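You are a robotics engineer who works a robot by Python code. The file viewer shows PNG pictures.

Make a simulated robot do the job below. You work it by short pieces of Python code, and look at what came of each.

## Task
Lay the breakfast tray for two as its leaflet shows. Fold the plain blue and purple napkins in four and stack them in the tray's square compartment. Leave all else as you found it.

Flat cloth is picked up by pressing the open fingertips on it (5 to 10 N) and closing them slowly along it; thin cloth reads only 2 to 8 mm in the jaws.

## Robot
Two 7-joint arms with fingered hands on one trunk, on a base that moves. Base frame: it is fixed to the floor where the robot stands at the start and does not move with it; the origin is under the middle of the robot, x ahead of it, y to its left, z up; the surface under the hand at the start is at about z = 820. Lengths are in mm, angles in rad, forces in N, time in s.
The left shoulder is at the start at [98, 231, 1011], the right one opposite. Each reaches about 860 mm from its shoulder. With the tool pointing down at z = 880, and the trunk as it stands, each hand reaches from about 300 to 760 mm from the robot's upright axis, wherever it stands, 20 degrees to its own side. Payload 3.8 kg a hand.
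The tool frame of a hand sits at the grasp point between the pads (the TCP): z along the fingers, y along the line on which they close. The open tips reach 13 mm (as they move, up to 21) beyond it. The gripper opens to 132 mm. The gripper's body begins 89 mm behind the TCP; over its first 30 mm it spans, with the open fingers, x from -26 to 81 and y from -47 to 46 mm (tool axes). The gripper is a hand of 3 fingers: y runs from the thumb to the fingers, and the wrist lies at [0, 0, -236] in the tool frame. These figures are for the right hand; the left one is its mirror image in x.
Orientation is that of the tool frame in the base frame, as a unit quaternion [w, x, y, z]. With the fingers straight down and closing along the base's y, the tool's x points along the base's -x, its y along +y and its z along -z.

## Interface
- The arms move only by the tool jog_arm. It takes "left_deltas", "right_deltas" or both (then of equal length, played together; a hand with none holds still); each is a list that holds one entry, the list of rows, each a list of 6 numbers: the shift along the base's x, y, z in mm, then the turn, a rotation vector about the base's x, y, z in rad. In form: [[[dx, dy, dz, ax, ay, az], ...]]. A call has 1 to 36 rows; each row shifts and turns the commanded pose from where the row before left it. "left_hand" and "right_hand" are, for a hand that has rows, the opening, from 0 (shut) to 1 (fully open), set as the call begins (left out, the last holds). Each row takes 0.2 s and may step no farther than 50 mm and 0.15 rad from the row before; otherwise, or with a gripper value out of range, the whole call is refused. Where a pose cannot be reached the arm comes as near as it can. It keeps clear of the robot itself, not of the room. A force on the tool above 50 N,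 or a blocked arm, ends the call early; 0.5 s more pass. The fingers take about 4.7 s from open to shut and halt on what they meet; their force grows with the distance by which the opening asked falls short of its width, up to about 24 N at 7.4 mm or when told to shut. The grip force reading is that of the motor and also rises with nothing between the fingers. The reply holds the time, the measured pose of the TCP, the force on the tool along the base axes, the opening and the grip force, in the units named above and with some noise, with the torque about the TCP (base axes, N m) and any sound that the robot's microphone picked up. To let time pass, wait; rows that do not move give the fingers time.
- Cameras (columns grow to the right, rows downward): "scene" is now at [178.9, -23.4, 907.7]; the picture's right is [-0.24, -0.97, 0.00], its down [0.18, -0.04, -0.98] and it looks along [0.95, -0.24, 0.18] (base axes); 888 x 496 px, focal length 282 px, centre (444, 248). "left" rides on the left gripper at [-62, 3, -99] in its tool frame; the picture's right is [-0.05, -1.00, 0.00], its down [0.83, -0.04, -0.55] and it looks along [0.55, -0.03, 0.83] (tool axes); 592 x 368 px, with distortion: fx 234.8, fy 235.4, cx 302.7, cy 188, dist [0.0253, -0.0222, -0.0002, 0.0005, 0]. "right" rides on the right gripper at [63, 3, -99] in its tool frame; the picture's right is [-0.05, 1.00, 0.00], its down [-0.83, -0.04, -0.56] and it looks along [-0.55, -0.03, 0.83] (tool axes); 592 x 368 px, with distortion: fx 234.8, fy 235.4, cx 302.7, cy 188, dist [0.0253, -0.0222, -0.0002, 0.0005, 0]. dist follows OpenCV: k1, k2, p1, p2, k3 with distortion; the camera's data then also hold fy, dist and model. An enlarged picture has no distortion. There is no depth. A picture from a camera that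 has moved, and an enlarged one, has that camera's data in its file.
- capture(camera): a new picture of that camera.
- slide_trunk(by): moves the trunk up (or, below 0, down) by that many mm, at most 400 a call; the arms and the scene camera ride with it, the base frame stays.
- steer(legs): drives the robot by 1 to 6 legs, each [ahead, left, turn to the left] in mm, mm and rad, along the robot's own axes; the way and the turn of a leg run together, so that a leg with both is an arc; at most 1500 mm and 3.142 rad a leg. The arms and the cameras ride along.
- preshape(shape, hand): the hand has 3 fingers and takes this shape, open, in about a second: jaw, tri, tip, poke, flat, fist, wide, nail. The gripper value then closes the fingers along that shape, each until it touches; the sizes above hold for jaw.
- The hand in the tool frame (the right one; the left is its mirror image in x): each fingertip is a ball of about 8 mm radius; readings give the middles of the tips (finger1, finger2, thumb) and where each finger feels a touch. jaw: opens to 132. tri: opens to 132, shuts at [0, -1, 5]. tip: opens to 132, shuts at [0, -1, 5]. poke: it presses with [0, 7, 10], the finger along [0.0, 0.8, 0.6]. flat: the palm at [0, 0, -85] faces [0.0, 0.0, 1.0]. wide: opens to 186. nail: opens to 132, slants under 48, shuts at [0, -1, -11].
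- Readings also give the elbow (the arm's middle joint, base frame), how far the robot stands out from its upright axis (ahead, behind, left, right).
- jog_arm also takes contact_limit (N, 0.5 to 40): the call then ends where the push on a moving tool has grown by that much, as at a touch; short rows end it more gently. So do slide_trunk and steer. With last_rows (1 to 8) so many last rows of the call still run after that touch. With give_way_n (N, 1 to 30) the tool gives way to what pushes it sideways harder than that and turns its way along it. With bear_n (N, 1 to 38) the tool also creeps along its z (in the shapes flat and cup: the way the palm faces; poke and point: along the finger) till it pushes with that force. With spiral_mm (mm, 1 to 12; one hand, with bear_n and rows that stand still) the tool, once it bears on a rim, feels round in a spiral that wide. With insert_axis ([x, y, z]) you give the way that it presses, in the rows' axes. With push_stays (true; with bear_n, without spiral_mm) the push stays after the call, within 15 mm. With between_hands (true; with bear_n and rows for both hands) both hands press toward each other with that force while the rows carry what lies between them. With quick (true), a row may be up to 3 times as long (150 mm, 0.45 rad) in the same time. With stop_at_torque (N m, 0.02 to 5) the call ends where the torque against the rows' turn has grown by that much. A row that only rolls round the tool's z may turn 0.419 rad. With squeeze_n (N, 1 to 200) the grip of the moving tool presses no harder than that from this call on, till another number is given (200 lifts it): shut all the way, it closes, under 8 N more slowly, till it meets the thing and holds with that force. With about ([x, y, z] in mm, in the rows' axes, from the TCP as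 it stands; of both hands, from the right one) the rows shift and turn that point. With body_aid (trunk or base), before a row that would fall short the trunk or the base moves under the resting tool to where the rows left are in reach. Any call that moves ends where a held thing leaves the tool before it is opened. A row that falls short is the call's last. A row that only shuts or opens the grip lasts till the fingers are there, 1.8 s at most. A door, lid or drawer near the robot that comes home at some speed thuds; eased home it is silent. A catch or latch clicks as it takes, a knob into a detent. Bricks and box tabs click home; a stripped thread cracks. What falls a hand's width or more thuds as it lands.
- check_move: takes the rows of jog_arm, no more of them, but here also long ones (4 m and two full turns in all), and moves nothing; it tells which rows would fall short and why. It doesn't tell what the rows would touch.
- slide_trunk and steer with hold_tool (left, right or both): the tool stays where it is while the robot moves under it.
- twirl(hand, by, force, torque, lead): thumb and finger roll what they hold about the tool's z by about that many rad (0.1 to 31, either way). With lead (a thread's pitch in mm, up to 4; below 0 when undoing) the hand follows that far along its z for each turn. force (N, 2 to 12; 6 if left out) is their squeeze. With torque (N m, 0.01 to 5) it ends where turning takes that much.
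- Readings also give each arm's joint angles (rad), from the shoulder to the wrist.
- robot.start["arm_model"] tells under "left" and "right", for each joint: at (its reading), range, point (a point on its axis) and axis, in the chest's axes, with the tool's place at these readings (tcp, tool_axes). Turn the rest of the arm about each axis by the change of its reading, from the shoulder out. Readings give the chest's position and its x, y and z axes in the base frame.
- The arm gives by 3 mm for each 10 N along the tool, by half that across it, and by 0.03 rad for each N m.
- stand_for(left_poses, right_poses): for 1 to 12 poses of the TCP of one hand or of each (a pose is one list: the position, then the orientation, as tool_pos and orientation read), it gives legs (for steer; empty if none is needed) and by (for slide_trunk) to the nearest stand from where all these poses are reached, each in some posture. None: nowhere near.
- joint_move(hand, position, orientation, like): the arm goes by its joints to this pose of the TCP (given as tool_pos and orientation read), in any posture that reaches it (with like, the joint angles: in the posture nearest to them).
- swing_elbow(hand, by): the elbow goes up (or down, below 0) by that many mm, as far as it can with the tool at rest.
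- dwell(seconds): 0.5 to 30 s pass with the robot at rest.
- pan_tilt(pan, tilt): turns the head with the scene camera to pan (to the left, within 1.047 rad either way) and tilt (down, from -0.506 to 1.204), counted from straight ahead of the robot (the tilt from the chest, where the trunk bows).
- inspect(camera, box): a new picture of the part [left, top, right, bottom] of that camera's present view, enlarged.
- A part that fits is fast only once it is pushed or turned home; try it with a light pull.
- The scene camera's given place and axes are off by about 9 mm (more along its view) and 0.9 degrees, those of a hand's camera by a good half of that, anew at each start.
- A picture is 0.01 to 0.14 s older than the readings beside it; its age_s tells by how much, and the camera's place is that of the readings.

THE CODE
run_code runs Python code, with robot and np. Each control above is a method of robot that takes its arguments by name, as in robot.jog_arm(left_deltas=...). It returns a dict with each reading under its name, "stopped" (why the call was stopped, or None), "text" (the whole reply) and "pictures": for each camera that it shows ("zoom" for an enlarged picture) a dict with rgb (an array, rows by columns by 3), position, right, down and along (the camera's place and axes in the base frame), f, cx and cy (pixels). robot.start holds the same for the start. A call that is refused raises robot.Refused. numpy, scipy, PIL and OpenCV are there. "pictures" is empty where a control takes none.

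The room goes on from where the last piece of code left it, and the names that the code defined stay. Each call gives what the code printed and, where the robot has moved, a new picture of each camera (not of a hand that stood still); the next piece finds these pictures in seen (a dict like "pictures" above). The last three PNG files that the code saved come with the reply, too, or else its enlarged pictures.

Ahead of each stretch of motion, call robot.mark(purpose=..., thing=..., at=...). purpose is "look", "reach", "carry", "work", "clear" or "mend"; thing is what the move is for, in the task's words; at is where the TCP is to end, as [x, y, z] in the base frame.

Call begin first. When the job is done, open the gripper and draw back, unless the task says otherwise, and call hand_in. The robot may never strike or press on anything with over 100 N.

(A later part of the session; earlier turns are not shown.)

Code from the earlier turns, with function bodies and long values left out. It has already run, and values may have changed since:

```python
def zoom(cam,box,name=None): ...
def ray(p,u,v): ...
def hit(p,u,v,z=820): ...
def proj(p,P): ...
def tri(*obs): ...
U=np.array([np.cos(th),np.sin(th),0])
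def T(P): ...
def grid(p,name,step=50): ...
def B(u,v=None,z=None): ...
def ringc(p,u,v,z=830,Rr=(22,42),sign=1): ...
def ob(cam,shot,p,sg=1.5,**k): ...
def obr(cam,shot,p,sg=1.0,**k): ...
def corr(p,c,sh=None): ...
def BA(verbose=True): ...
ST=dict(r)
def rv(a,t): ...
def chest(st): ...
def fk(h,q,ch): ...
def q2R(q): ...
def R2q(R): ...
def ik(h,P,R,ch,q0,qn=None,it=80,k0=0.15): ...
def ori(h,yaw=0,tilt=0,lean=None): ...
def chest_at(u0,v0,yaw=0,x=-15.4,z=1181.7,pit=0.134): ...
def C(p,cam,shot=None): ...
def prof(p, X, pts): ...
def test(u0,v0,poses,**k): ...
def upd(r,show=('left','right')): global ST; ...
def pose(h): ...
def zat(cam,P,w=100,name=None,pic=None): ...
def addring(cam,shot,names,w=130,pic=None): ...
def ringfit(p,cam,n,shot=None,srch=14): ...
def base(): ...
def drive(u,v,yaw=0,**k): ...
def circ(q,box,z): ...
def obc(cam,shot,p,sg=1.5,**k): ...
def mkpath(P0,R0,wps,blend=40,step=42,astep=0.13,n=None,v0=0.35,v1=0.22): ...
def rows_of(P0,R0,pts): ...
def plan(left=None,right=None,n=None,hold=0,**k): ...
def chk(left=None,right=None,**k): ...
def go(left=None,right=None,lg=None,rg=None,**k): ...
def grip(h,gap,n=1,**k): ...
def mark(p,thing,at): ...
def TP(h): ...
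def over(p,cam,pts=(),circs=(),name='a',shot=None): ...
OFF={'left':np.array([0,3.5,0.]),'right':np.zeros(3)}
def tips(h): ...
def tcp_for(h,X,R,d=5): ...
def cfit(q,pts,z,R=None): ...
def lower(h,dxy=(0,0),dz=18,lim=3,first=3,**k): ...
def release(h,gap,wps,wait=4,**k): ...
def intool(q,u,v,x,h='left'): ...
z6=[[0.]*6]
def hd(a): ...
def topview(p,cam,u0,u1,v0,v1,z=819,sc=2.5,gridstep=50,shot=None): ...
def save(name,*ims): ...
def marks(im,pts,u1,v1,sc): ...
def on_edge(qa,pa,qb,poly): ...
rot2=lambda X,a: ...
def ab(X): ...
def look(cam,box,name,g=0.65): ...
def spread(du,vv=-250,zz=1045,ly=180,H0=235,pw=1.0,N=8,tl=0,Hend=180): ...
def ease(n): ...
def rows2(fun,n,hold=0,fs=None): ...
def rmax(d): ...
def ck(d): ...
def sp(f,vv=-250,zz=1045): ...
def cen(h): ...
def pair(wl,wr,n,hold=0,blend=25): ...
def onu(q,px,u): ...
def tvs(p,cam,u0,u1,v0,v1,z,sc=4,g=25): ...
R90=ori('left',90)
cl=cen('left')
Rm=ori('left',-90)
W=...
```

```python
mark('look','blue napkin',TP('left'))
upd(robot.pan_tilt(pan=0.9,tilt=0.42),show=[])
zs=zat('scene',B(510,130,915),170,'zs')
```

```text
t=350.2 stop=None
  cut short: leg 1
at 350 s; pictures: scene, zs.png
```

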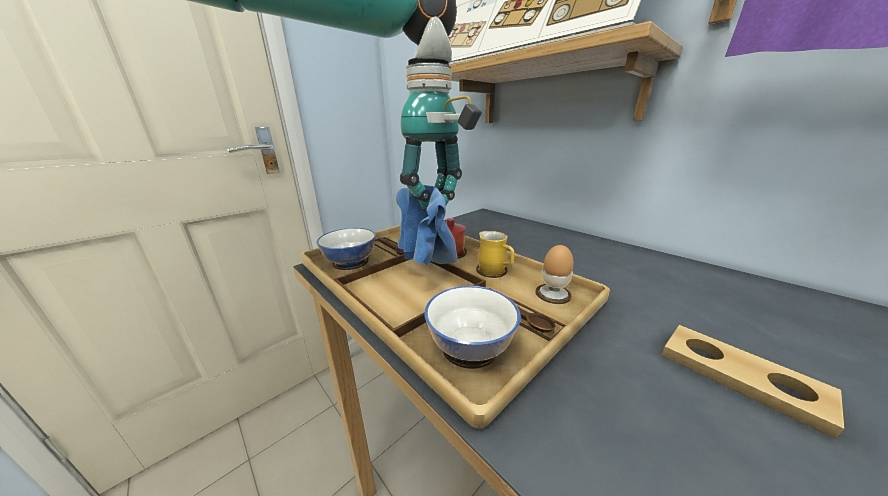

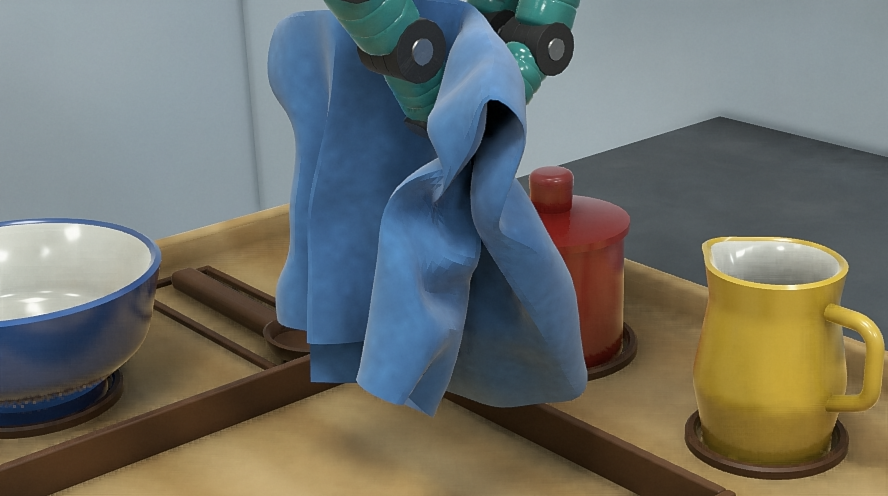

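```python
Ra=ori('left',-90,18,0);Rb=ori('left',-90,22,0)
W=[(tcp_for('left',(548,110,935),Ra),Ra),(tcp_for('left',(545,110,903),Ra),Ra),(tcp_for('left',(490,122,868),Rb),Rb),(tcp_for('left',(441,131,846),Rb),Rb)]
if 'every row' in chk(left=W,n=16,blend=15):
    mark('carry','blue napkin',W[-1][0])
    go(left=W,n=16,hold=1,blend=15)
    zs=zat('scene',B(474,135,840),190,'zs')
    zl=look('left',[120,0,480,280],'zl',0.9)
```

```text
16 rows: every row is in reach
left fingertips at the last pose, as now bent (base frame): [[459.0, 10.0, 846.0], [465.0, 34.0, 848.0], [447.0, 25.0, 843.0]]
t=354.0 stop=None
 left T[435.3 130.8 850.3] F[-1.5 -1.7  3.1] gap 0.0 gf 7.0 q [0.97, 1.72, -1.38, 2.21, -2.14, 0.77, -2.1] elb[ 152.  287. 1233.]
  left joints allow a turn about the tool's z of: [0.873, -5.236]
at 354 s; pictures: scene, left, zs.png, zl.png
```

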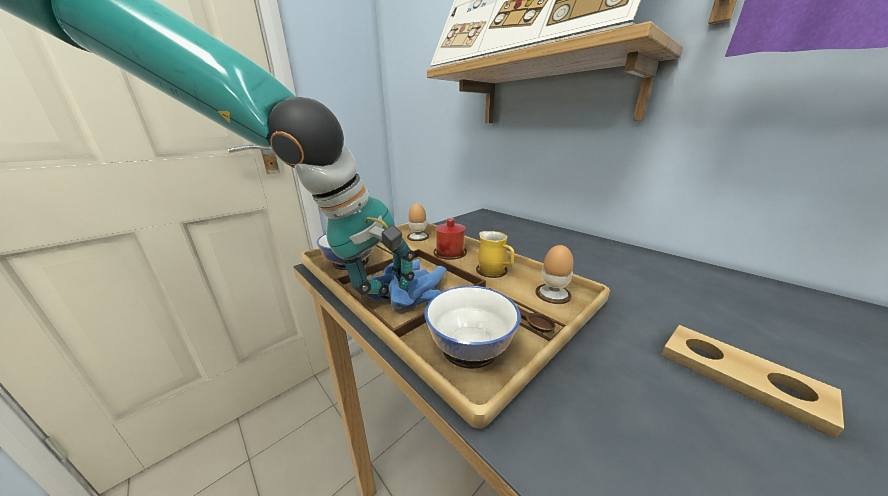

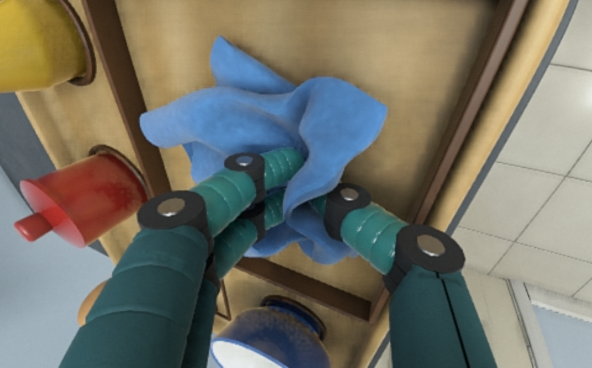

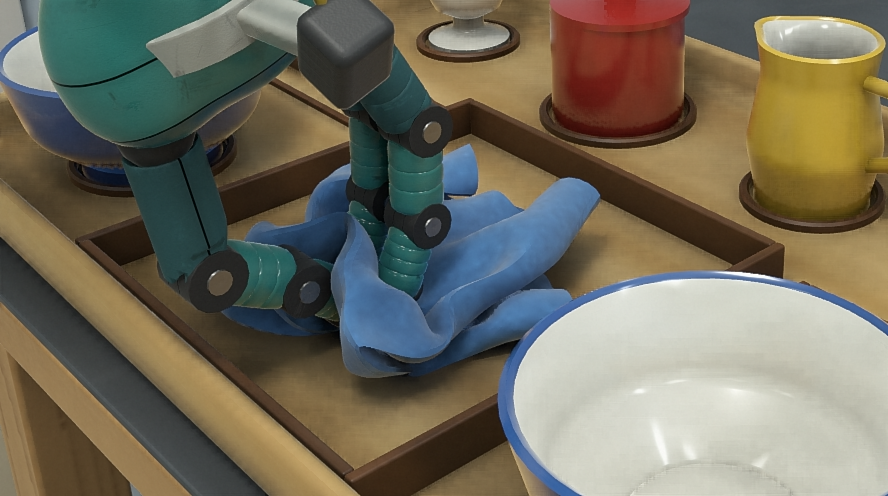

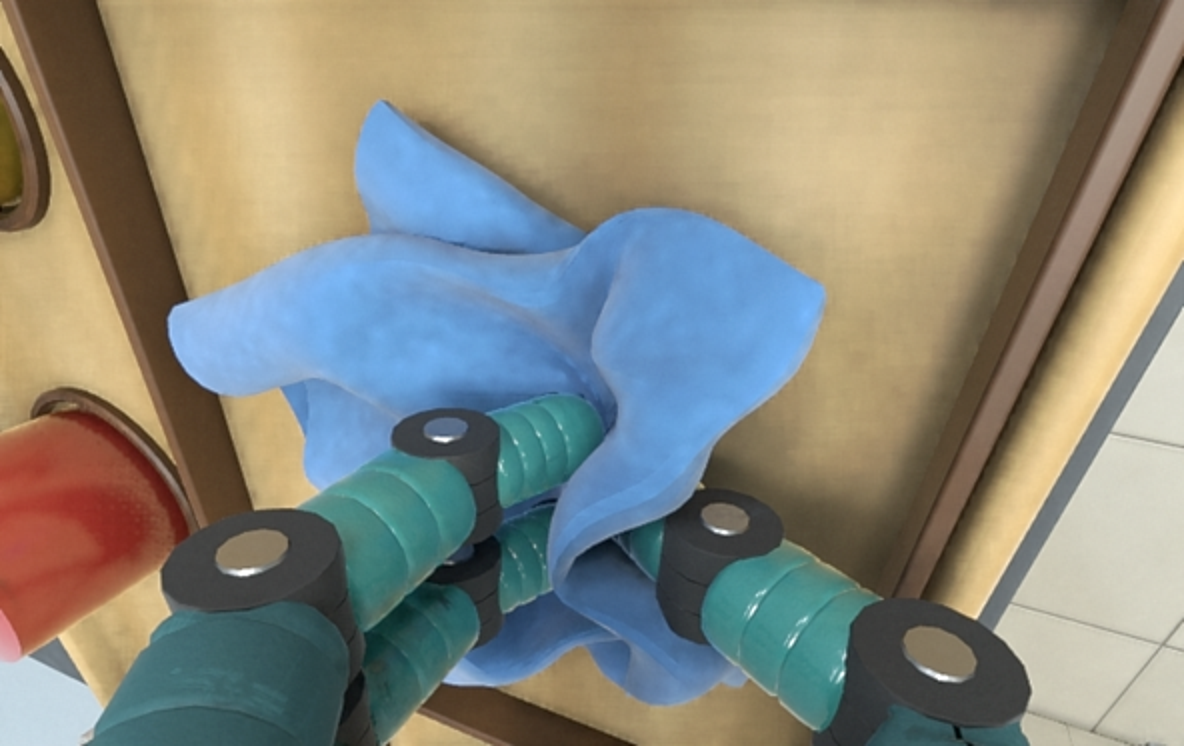

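```python
Rc=ori('left',-90,8,0)
mark('clear','blue napkin',(450,110,950))
go(left=[(tcp_for('left',(432,131,858),ori('left',-90,15,0)),ori('left',-90,15,0)),(tcp_for('left',(424,131,874),Rc),Rc)],lg=70,n=12)
go(left=[(tcp_for('left',(425,131,905),Rc),Rc),(tcp_for('left',(440,150,965),Rm),Rm)],n=6)
zs=zat('scene',B(474,135,840),170,'zs')
zl=look('left',[150,0,450,200],'zl',0.9)
```

```text
t=356.7 stop=None
 left T[419.7 130.9 877.4] F[-0.5 -0.5  0.4] gap 70.2 gf 0.0 q [1.1, 1.7, -1.34, 2.13, -1.71, 1.02, -2.39] elb[ 165.  283. 1241.]
  left joints allow a turn about the tool's z of: [0.524, -5.411]
t=358.2 stop=None
 left T[436.6 150.4 970.5] F[-0.  -0.3  0.2] gap 70.2 gf 0.1 q [1.33, 1.71, -1.3, 1.96, -1.4, 1.36, -2.6] elb[ 171.  277. 1264.]
  left joints allow a turn about the tool's z of: [0.349, -5.585]
at 358 s; pictures: scene, left, zs.png, zl.png
```

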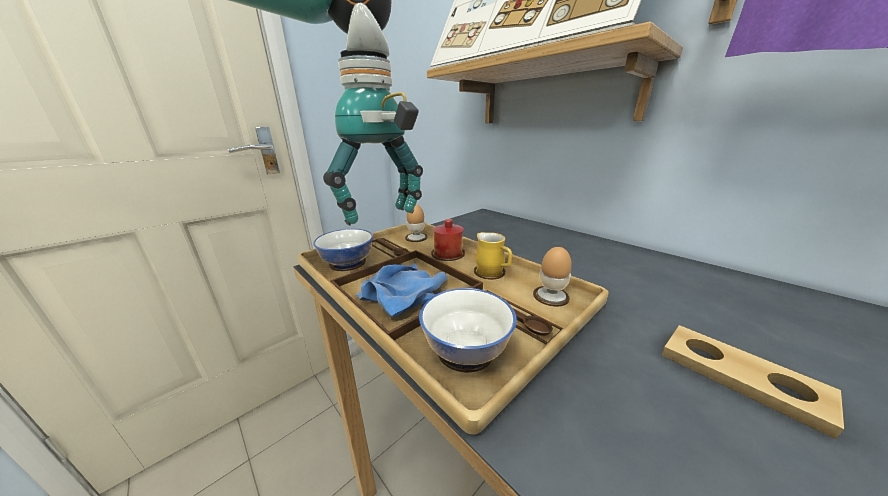

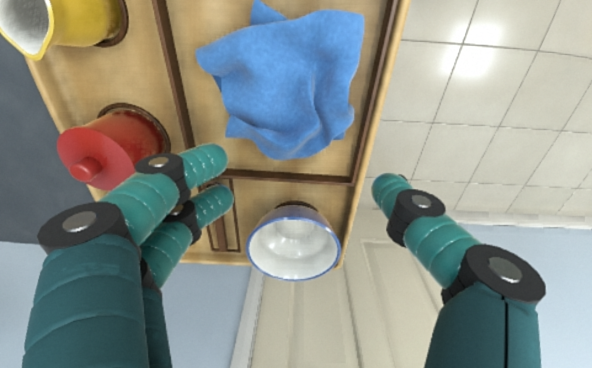

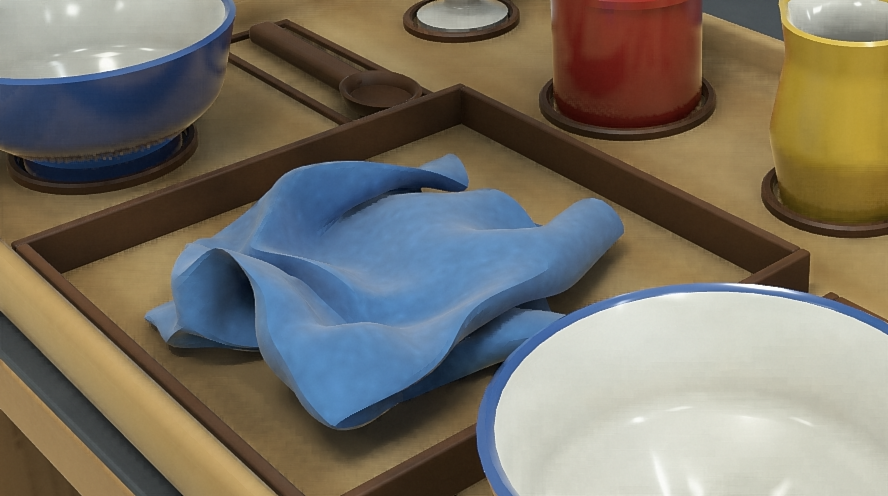

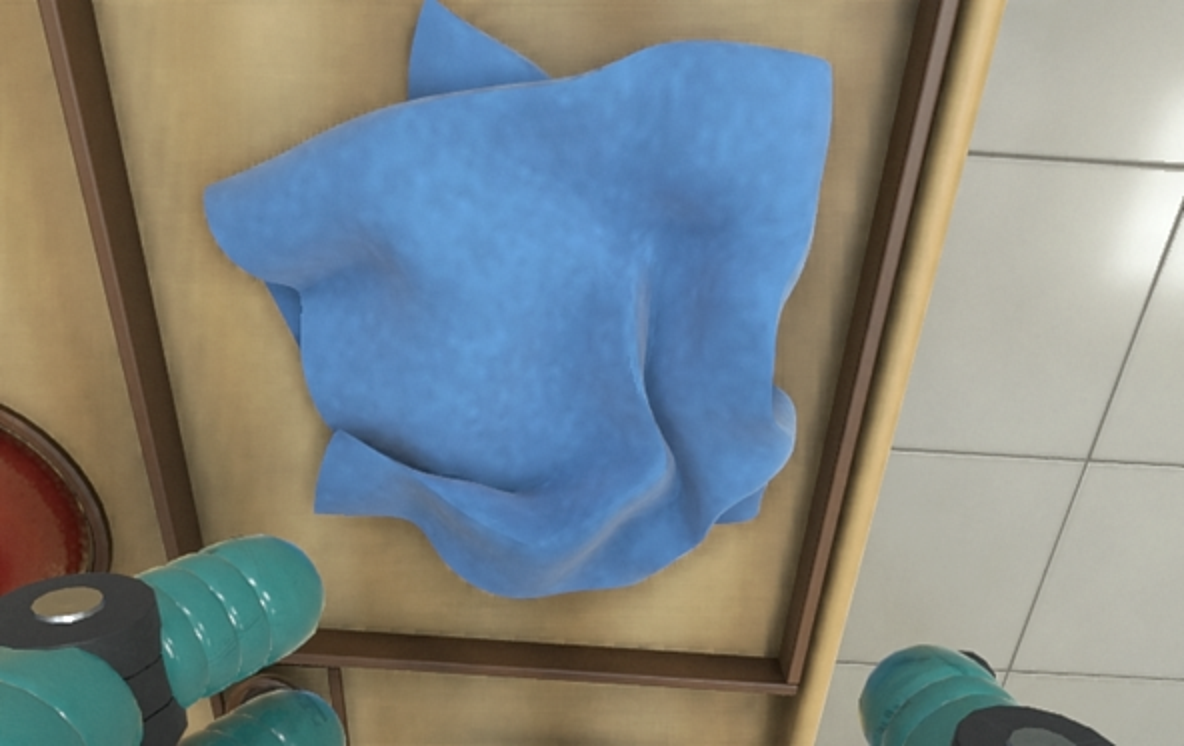

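```python
z1=zat('scene',B(430,160,835),80,'z1')
z2=zat('scene',B(490,110,835),80,'z2')
pl=robot.capture(camera='left')['pictures']['left']
save('tv',tvs(pl,'left',351,581,30,250,830,4,25))
```

```text
at 358 s; pictures: z1.png, z2.png, tv.png
```

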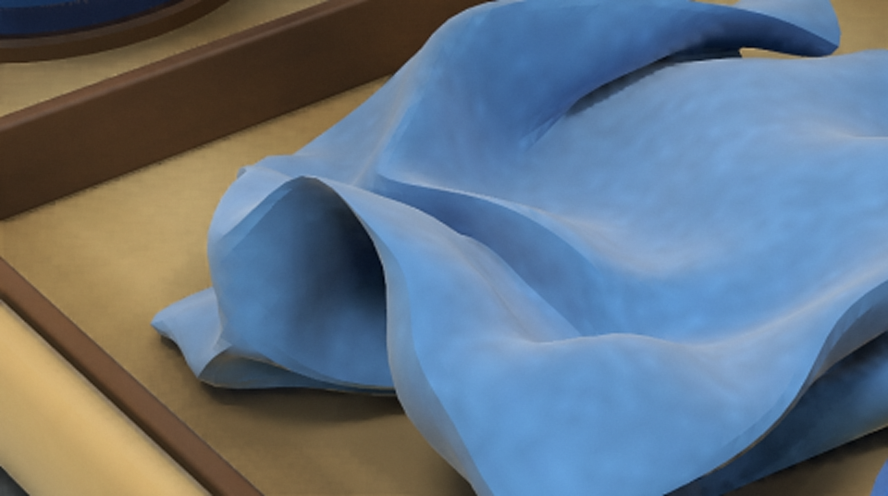

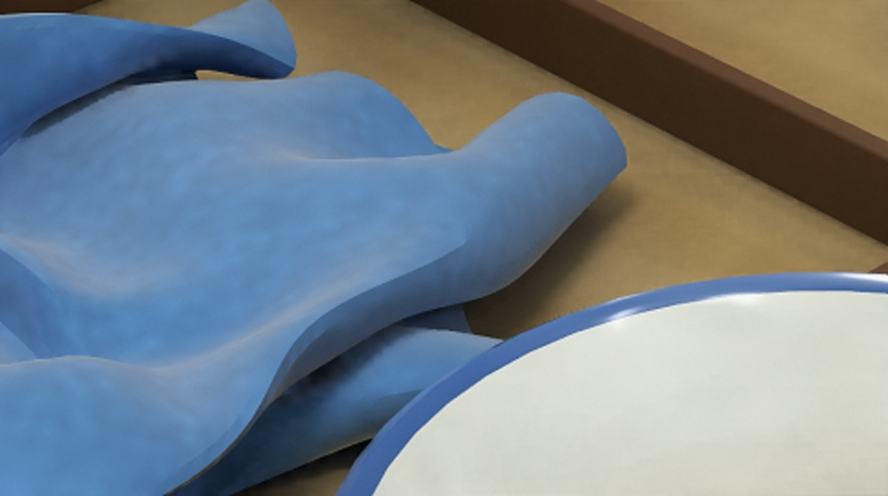

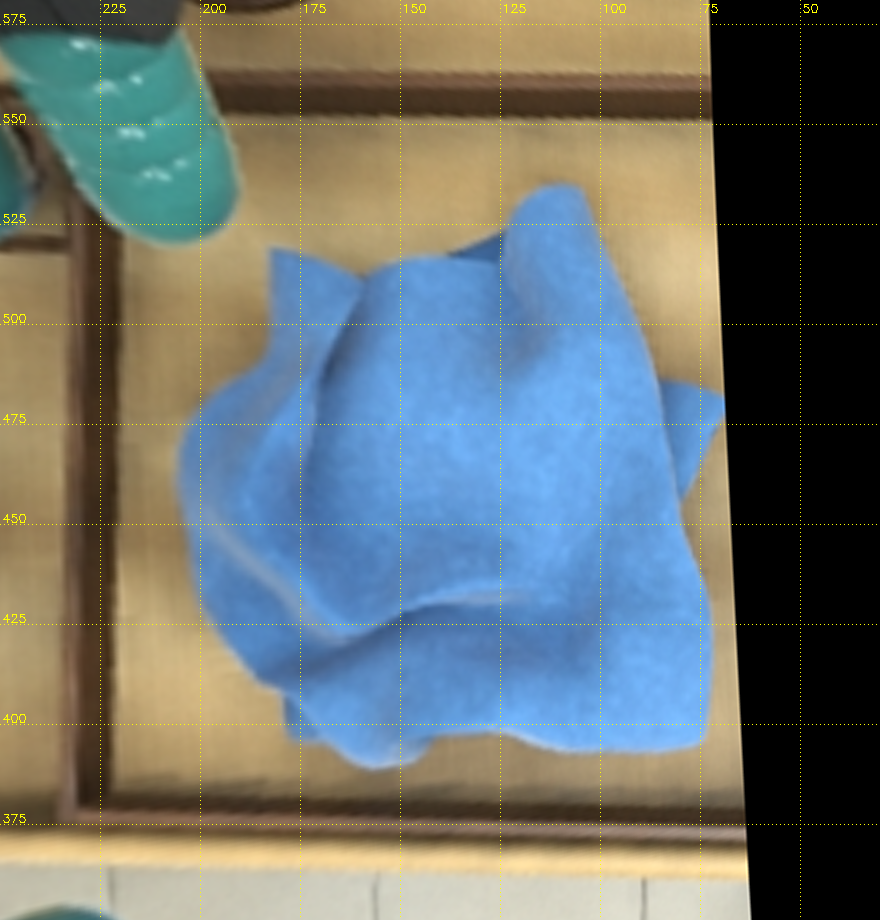

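```python
ql=C(zl,'left');qs=C(z2,'scene')
for nm,a,b in [('tip',(627,160),(205,192)),('top',(560,93),(225,245)),('K4',(252,0),(317,512)),('K4b',(295,72),(340,432)),('neck',(455,152),(300,292)),('low',(500,340),(432,0))]:
    X,e=tri((qs,*a),(ql,b[0]/2,b[1]/2));print(nm,T(X),e)
q0_=C(zs,'scene')
for nm,a,b in [('wall corner top',(18,247),(793,690)),('nearR',(335,428),(830,62)),('nearL',(147,318),(755,518))]:
    X,e=tri((q0_,*a),(ql,b[0]/2,b[1]/2));print(nm,T(X),e)
print(T(hit(ql,793/2,690/2,842)),T(hit(q0_,18,247,842)))
```

```text
tip [528.2 106.6 837.7] [3.1, 3.1]
top [522.1 115.5 848.1] [2.7, 2.7]
K4 [510.8 177.6 845.4] [2.9, 2.9]
K4b [503.3 157.1 842.6] [2.8, 2.8]
neck [509.9 126.  838.3] [3.0, 3.0]
low [473.2  72.1 846.2] [4.6, 4.6]
wall corner top [377.1 228.6 840.8] [2.4, 2.4]
nearR [395.8  76.7 843.8] [2.6, 2.6]
nearL [394.4 179.2 829.7] [2.3, 2.3]
[379.4 225.8 842. ] [375.6 229.9 842. ]
at 358 s; pictures: none, as the robot has not moved
```

```python
Rg=ori('left',0,15,0)
W=[(tcp_for('left',(495,122,915),ori('left',-20,12,0)),ori('left',-20,12,0)),(tcp_for('left',(511,114,872),Rg),Rg)]
if 'every row' in chk(left=W):
    mark('mend','blue napkin',(511,114,846))
    go(left=W,lg=30,blend=20)
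    zl=look('left',[190,60,420,260],'zl',0.9)
    pl=robot.capture(camera='left')['pictures']['left']
    zs=zat('scene',B(500,115,860),150,'zs')
    print(T(tips('left')))
    save('tv',tvs(pl,'left',441,581,50,200,840,5,25))
```

```text
15 rows: every row is in reach
left fingertips at the last pose, as now bent (base frame): [[545.0, 25.0, 875.0], [522.0, 31.0, 868.0], [512.0, -57.0, 873.0]]
t=361.7 stop=None
 left T[510.5 110.3 876.2] F[-1.4 -1.1  0.7] gap 29.0 gf 0.0 q [1.2, 1.51, -1.36, 1.94, -1.8, 1.01, -0.77] elb[ 219.  267. 1214.]
  left joints allow a turn about the tool's z of: [2.269, -3.84]
[[523.  136.6 874.3]
 [500.5 137.3 867.5]
 [511.6  89.7 872.6]]
at 362 s; pictures: scene, left, zl.png, zs.png, tv.png
```

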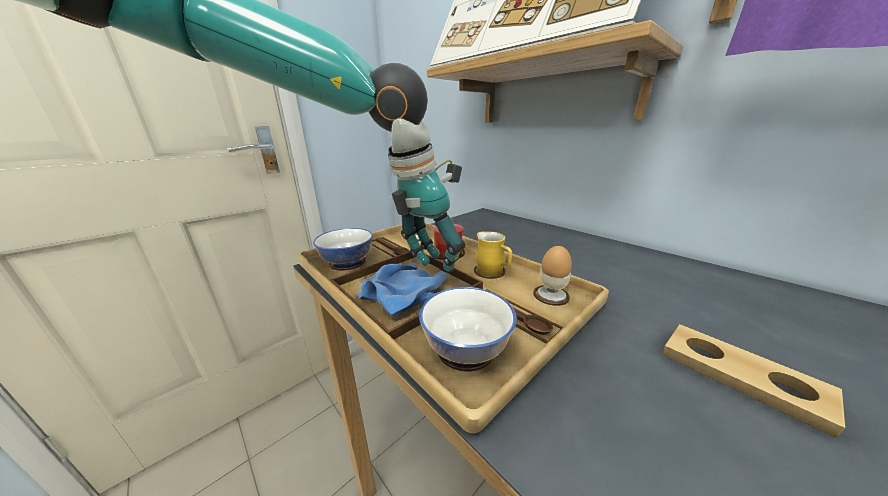

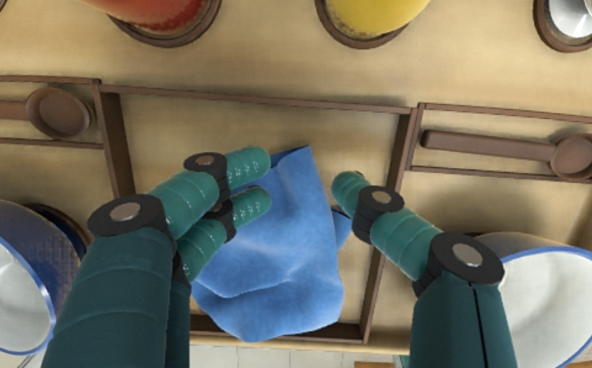

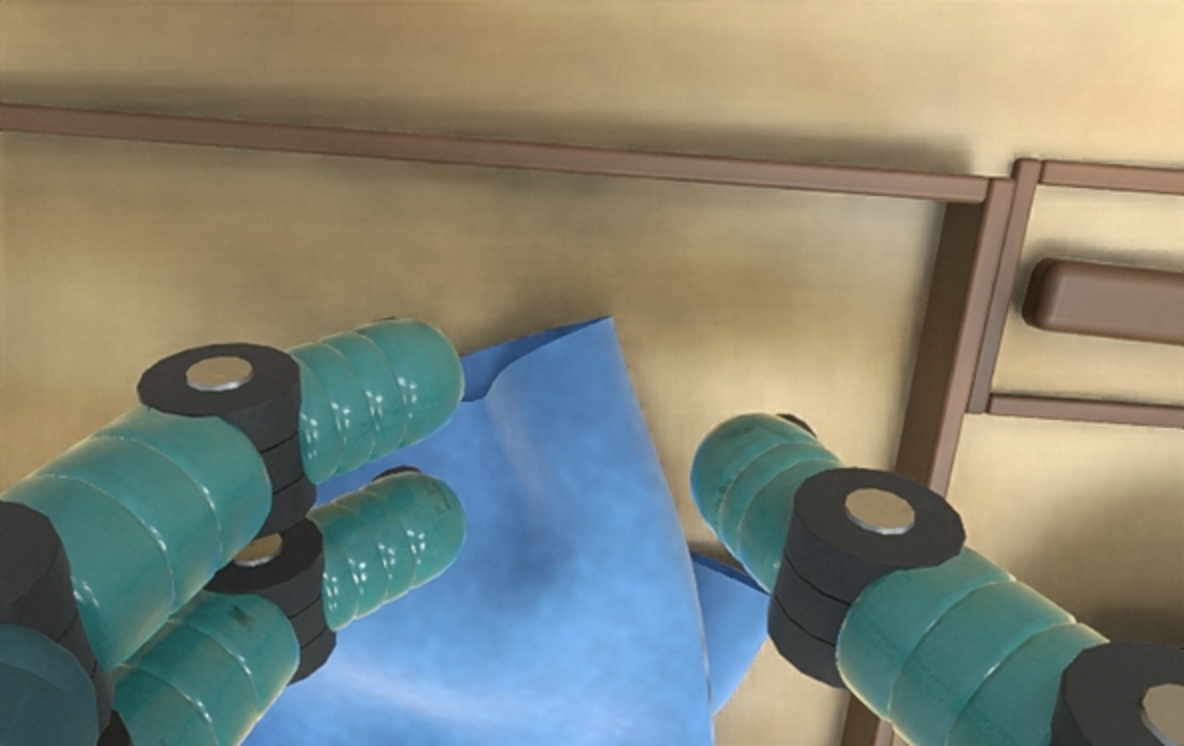

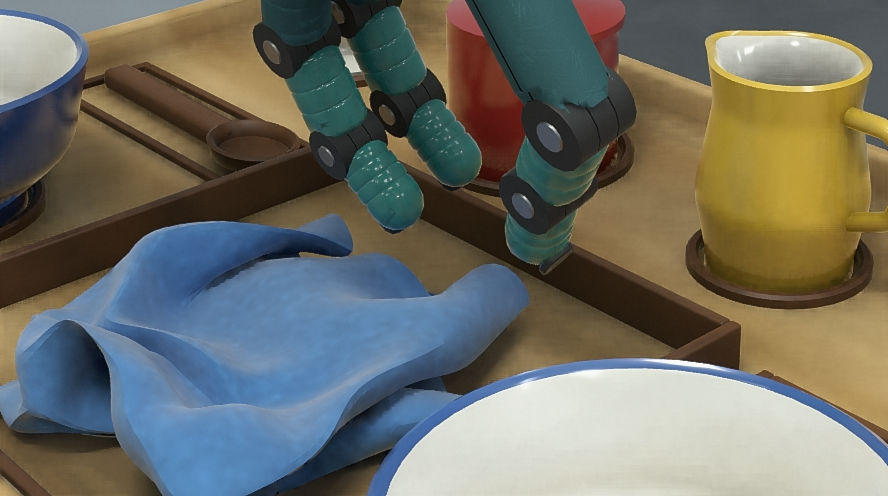

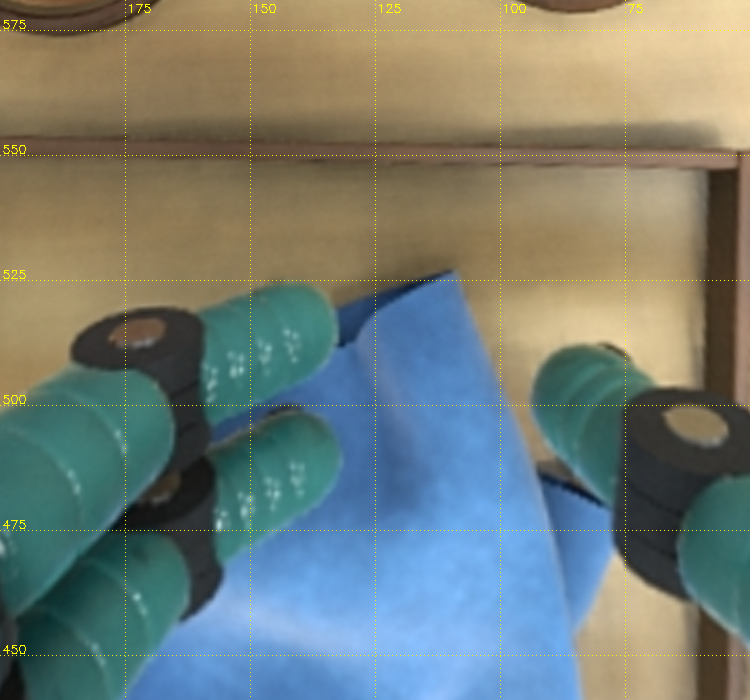

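```python
Rg2=rv(U,np.radians(4))@Rg
X=np.array([507,114,840.5])
P=tcp_for('left',X,Rg2)
print(T(B(P)+(np.array(ST['left_fingertips'])+OFF['left'])@Rg2.T))
go(left=[(P,Rg2)],n=4,contact_limit=3)
print(T(tips('left')))
grip('left',0,n=5,squeeze_n=7)
print(ST['left_fingertips'])
zl=look('left',[190,60,420,260],'zl',0.9)
zs=zat('scene',B(490,115,850),130,'zs')
```

```text
[[518.2 136.6 844.9]
 [495.6 137.6 838.2]
 [506.9  89.8 840.1]]
t=363.4 stop=None
 left T[505.5 110.2 845.6] F[-1.4 -0.6  2.1] gap 29.0 gf 0.0 q [1.16, 1.45, -1.38, 1.94, -1.93, 1.02, -0.68] elb[ 229.  262. 1198.]
  left joints allow a turn about the tool's z of: [2.269, -3.84]
[[517.8 136.6 845.2]
 [495.3 137.5 838.5]
 [506.7  89.7 840.8]]
t=366.2 stop=None
 left T[505.8 110.4 847.3] F[-1.2  0.   3.9] gap 0.0 gf 7.0 q [1.16, 1.46, -1.38, 1.94, -1.93, 1.02, -0.68] elb[ 229.  263. 1199.]
  left_mean force: [-1.36, 0.18, 3.39] | right_mean force: [-0.17, -0.47, 0.66] | left joints allow a turn about the tool's z of: [2.269, -3.84]
[[-12.4, 3.5, 5.9], [11.5, 5.1, 5.6], [0.7, -8.0, 5.3]]
at 368 s; pictures: scene, left, zl.png, zs.png
```

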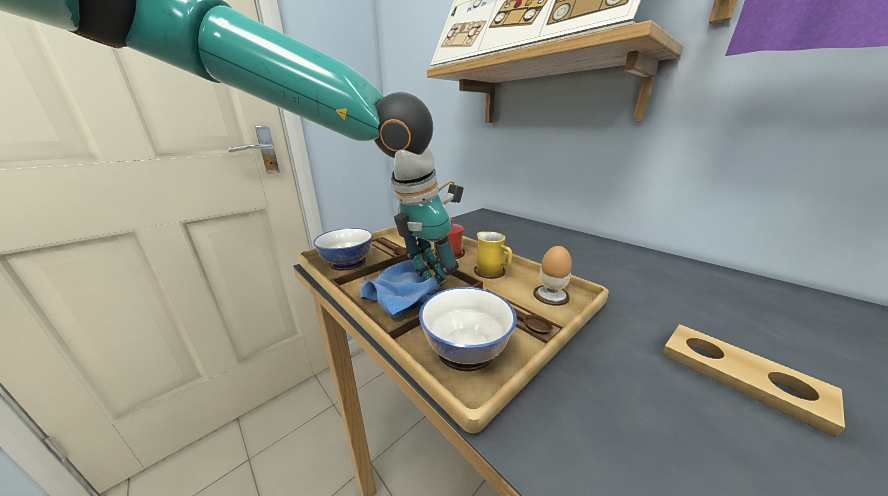

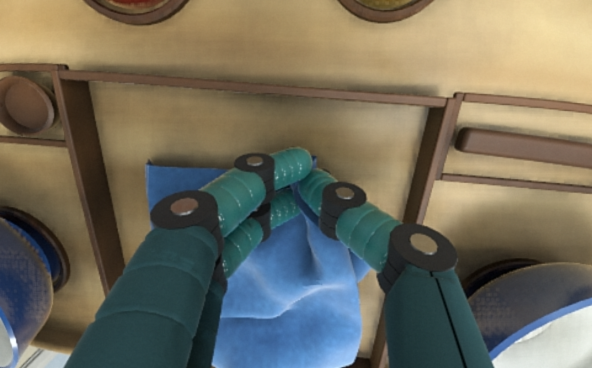

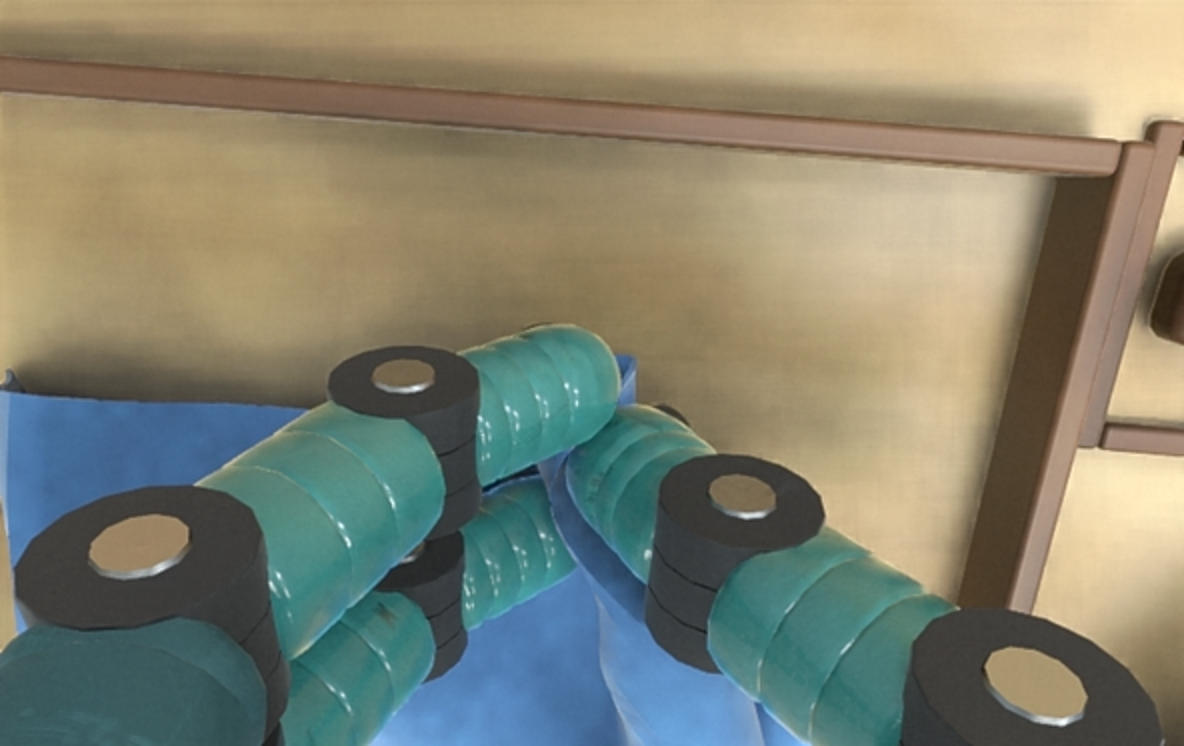

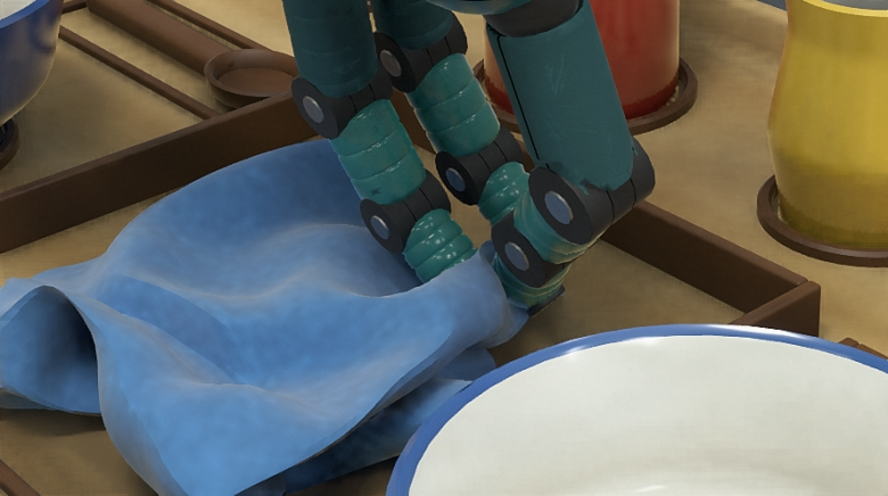

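```python
cl=cen('left')
mark('mend','blue napkin',(480,125,940))
go(left=[(tcp_for('left',cl+[0,0,20],Rg),Rg),(tcp_for('left',(480,125,935),Rg),Rg)],n=8,hold=1)
zs=zat('scene',B(460,135,880),170,'zs')
```

```text
t=370.1 stop=None
 left T[478.2 121.3 938. ] F[-1.3 -1.1  0.3] gap 0.0 gf 7.0 q [1.23, 1.68, -1.28, 2.07, -1.68, 1.09, -0.81] elb[ 177.  278. 1250.]
  left joints allow a turn about the tool's z of: [2.094, -3.84]
at 371 s; pictures: scene, left, zs.png
```

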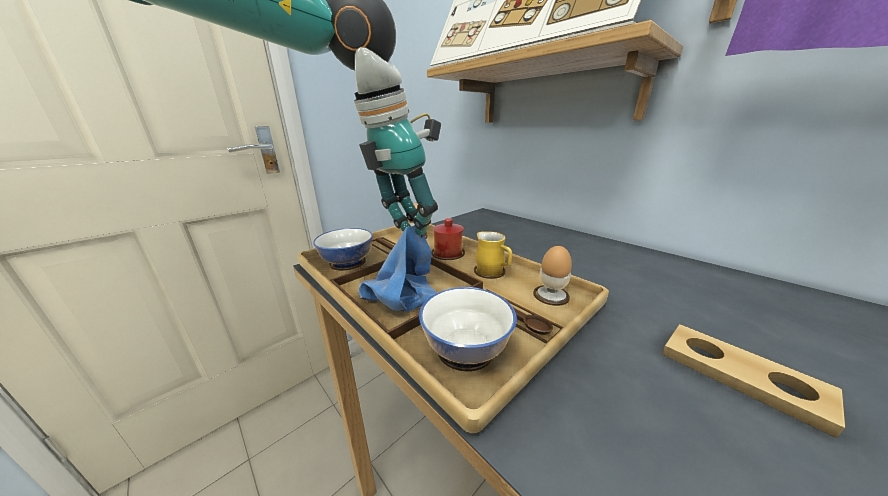

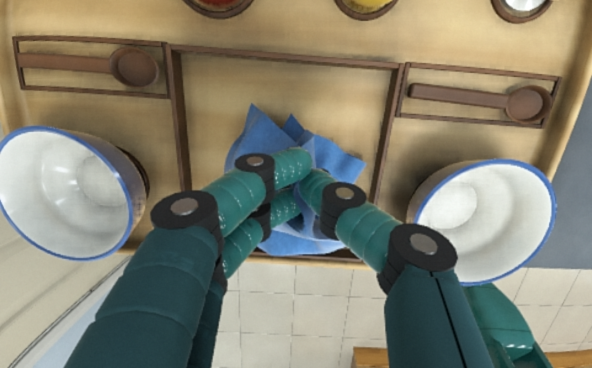

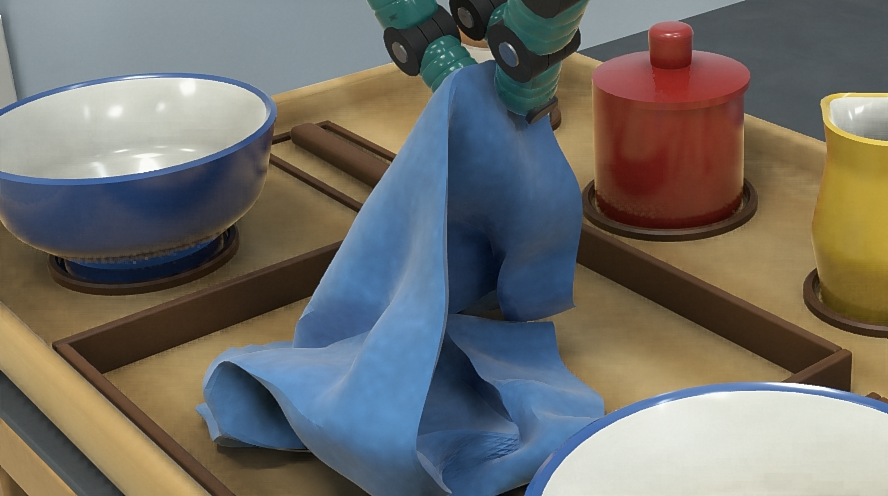

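```python
Rh=ori('left',0,15,0)
W=[(tcp_for('left',(455,135,1060),Rh),Rh),(tcp_for('left',(455,120,1165),Rh),Rh),(tcp_for('left',(455,-130,1165),Rh),Rh),(tcp_for('left',(470,-200,1110),Rh),Rh)]
if 'every row' in chk(left=W,n=26):
    mark('mend','blue napkin',W[-1][0])
    go(left=W,n=26,hold=1)
    upd(robot.pan_tilt(pan=0.0,tilt=0.45),show=[])
    zs=zat('scene',B(470,-200,985),560,'zs')
    zr=zat('right',B(470,-200,960),300,'zr')
```

```text
26 rows: every row is in reach
left fingertips at the last pose, as now bent (base frame): [[421.0, -309.0, 1112.0], [399.0, -301.0, 1106.0], [407.0, -315.0, 1110.0]]
t=376.2 stop=None
 left T[ 468.9 -203.3 1115. ] F[-1.4 -1.1  0.6] gap 0.0 gf 6.6 q [1.87, 0.88, -1.18, 1.96, -1.46, 1.65, -0.08] elb[ 365.   90. 1305.]
  left joints allow a turn about the tool's z of: [2.793, -3.142]
t=377.9 stop=None
at 378 s; pictures: scene, left, zs.png, zr.png
```

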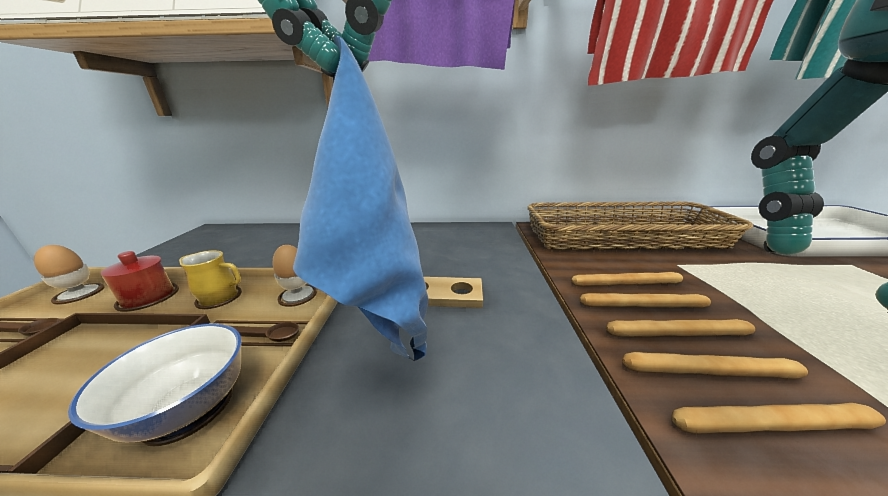

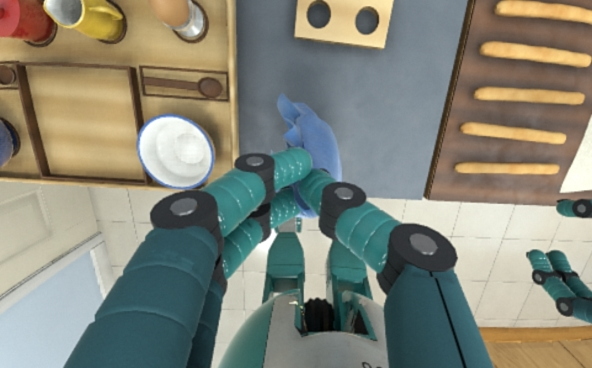

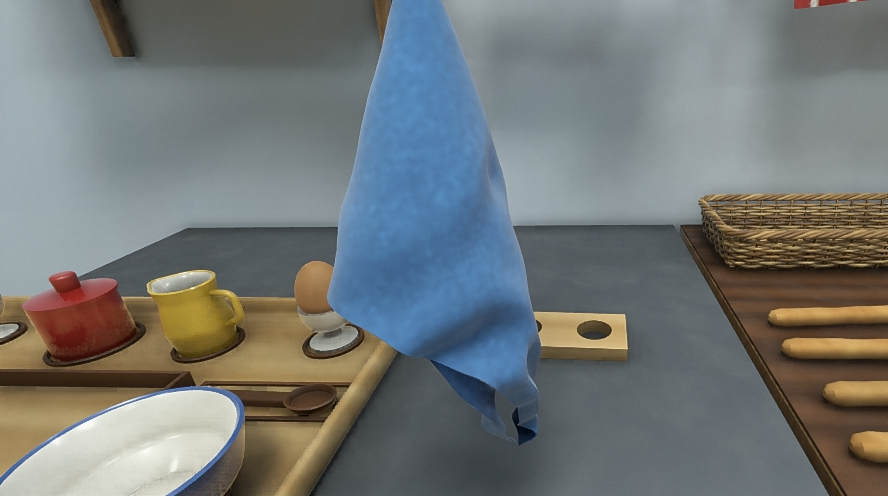

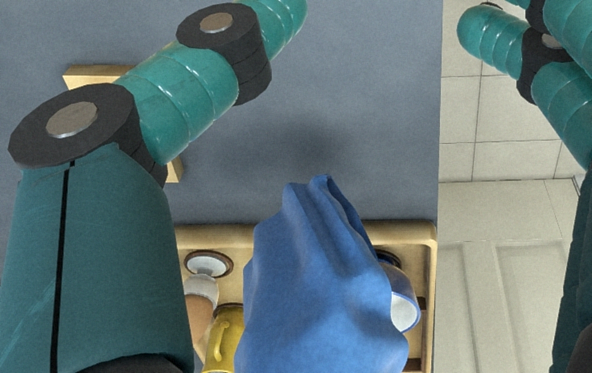

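```python
zs=look('scene',[260,180,480,380],'zs',0.8)
zl=look('left',[250,80,370,200],'zl',0.8)
zr=look('right',[200,200,400,368],'zr',0.8)
```

```text
at 378 s; pictures: zs.png, zl.png, zr.png
```

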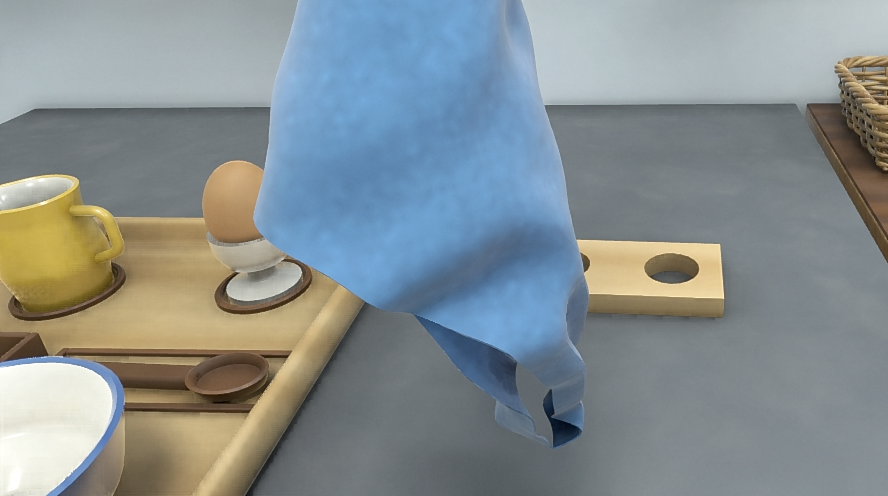

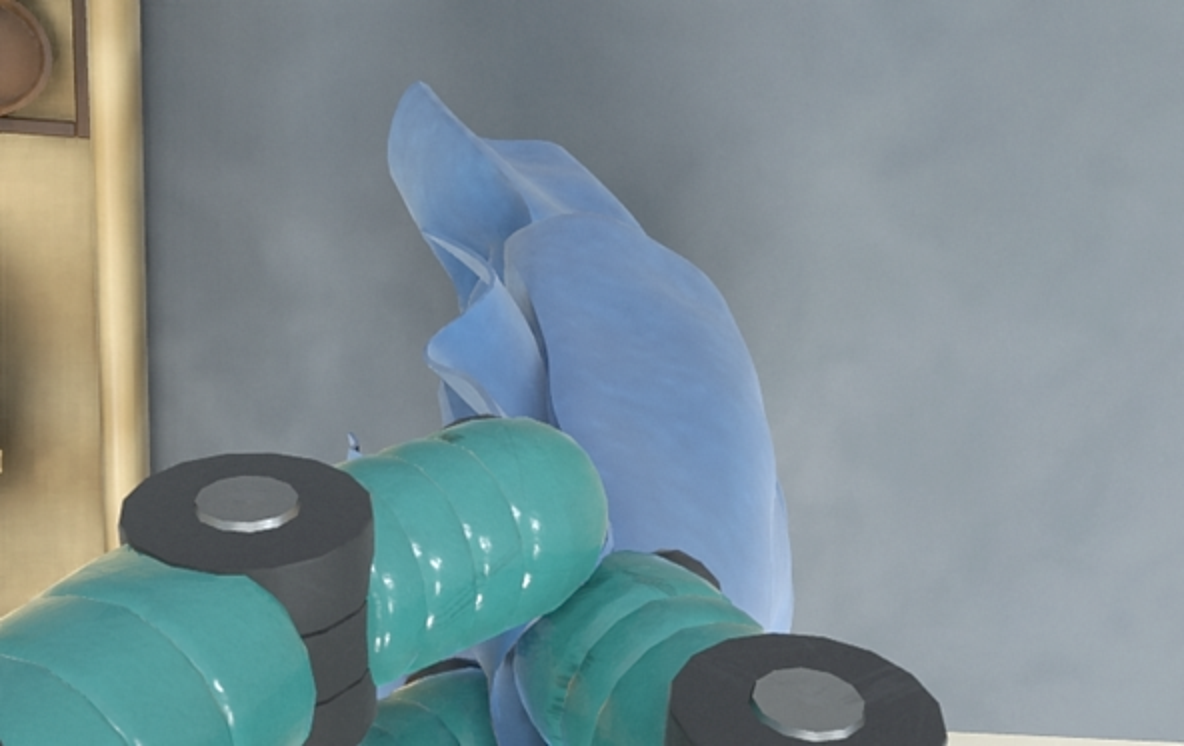

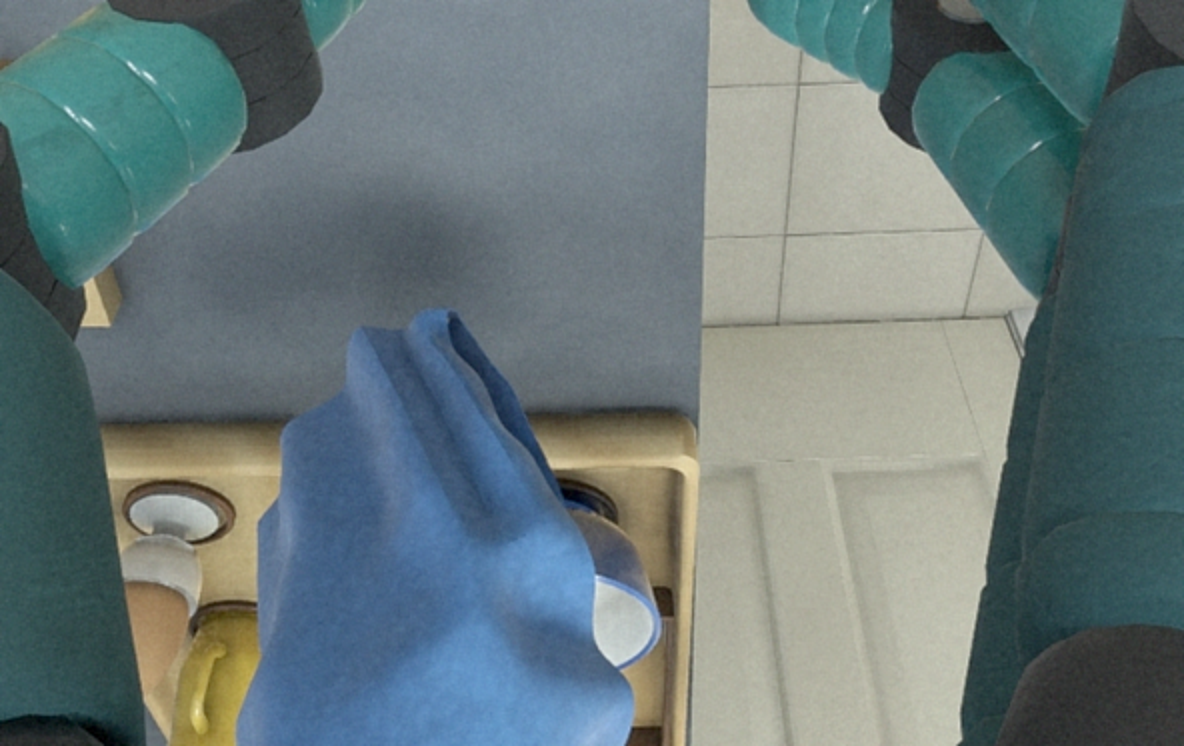

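```python
R66=ori('left',66,8,-24);R66b=ori('left',66,15,156)
W=[(tcp_for('left',(345,-195,1095),ori('left',50,5,0)),ori('left',50,5,0)),(tcp_for('left',(338,-200,1005),R66),R66)]
W2=[(tcp_for('left',(450,-252,925),R66),R66),(tcp_for('left',(560,-303,850),ori('left',66)),ori('left',66))]
t=chk(left=W+W2,n=28,blend=25)
if 'every row' in t:
    mark('mend','blue napkin',W2[-1][0])
    go(left=W+W2,n=28,blend=25,hold=1)
    upd(robot.pan_tilt(pan=0.0,tilt=0.68),show=[])
    zs=look('scene',[290,190,560,430],'zs',0.9)
```

```text
28 rows: every row is in reach
left fingertips at the last pose, as now bent (base frame): [[480.0, -417.0, 848.0], [464.0, -435.0, 848.0], [481.0, -433.0, 849.0]]
t=383.9 stop=None
 left T[ 563.1 -303.6  854.2] F[-0.2 -0.4  0.4] gap 0.0 gf 6.8 q [1.59, 0.3, -1.47, 1.06, -1.57, 1.34, 0.67] elb[ 402.  -61. 1157.]
  left joints allow a turn about the tool's z of: [3.665, -2.269]
t=385.2 stop=None
at 385 s; pictures: scene, left, zs.png
```

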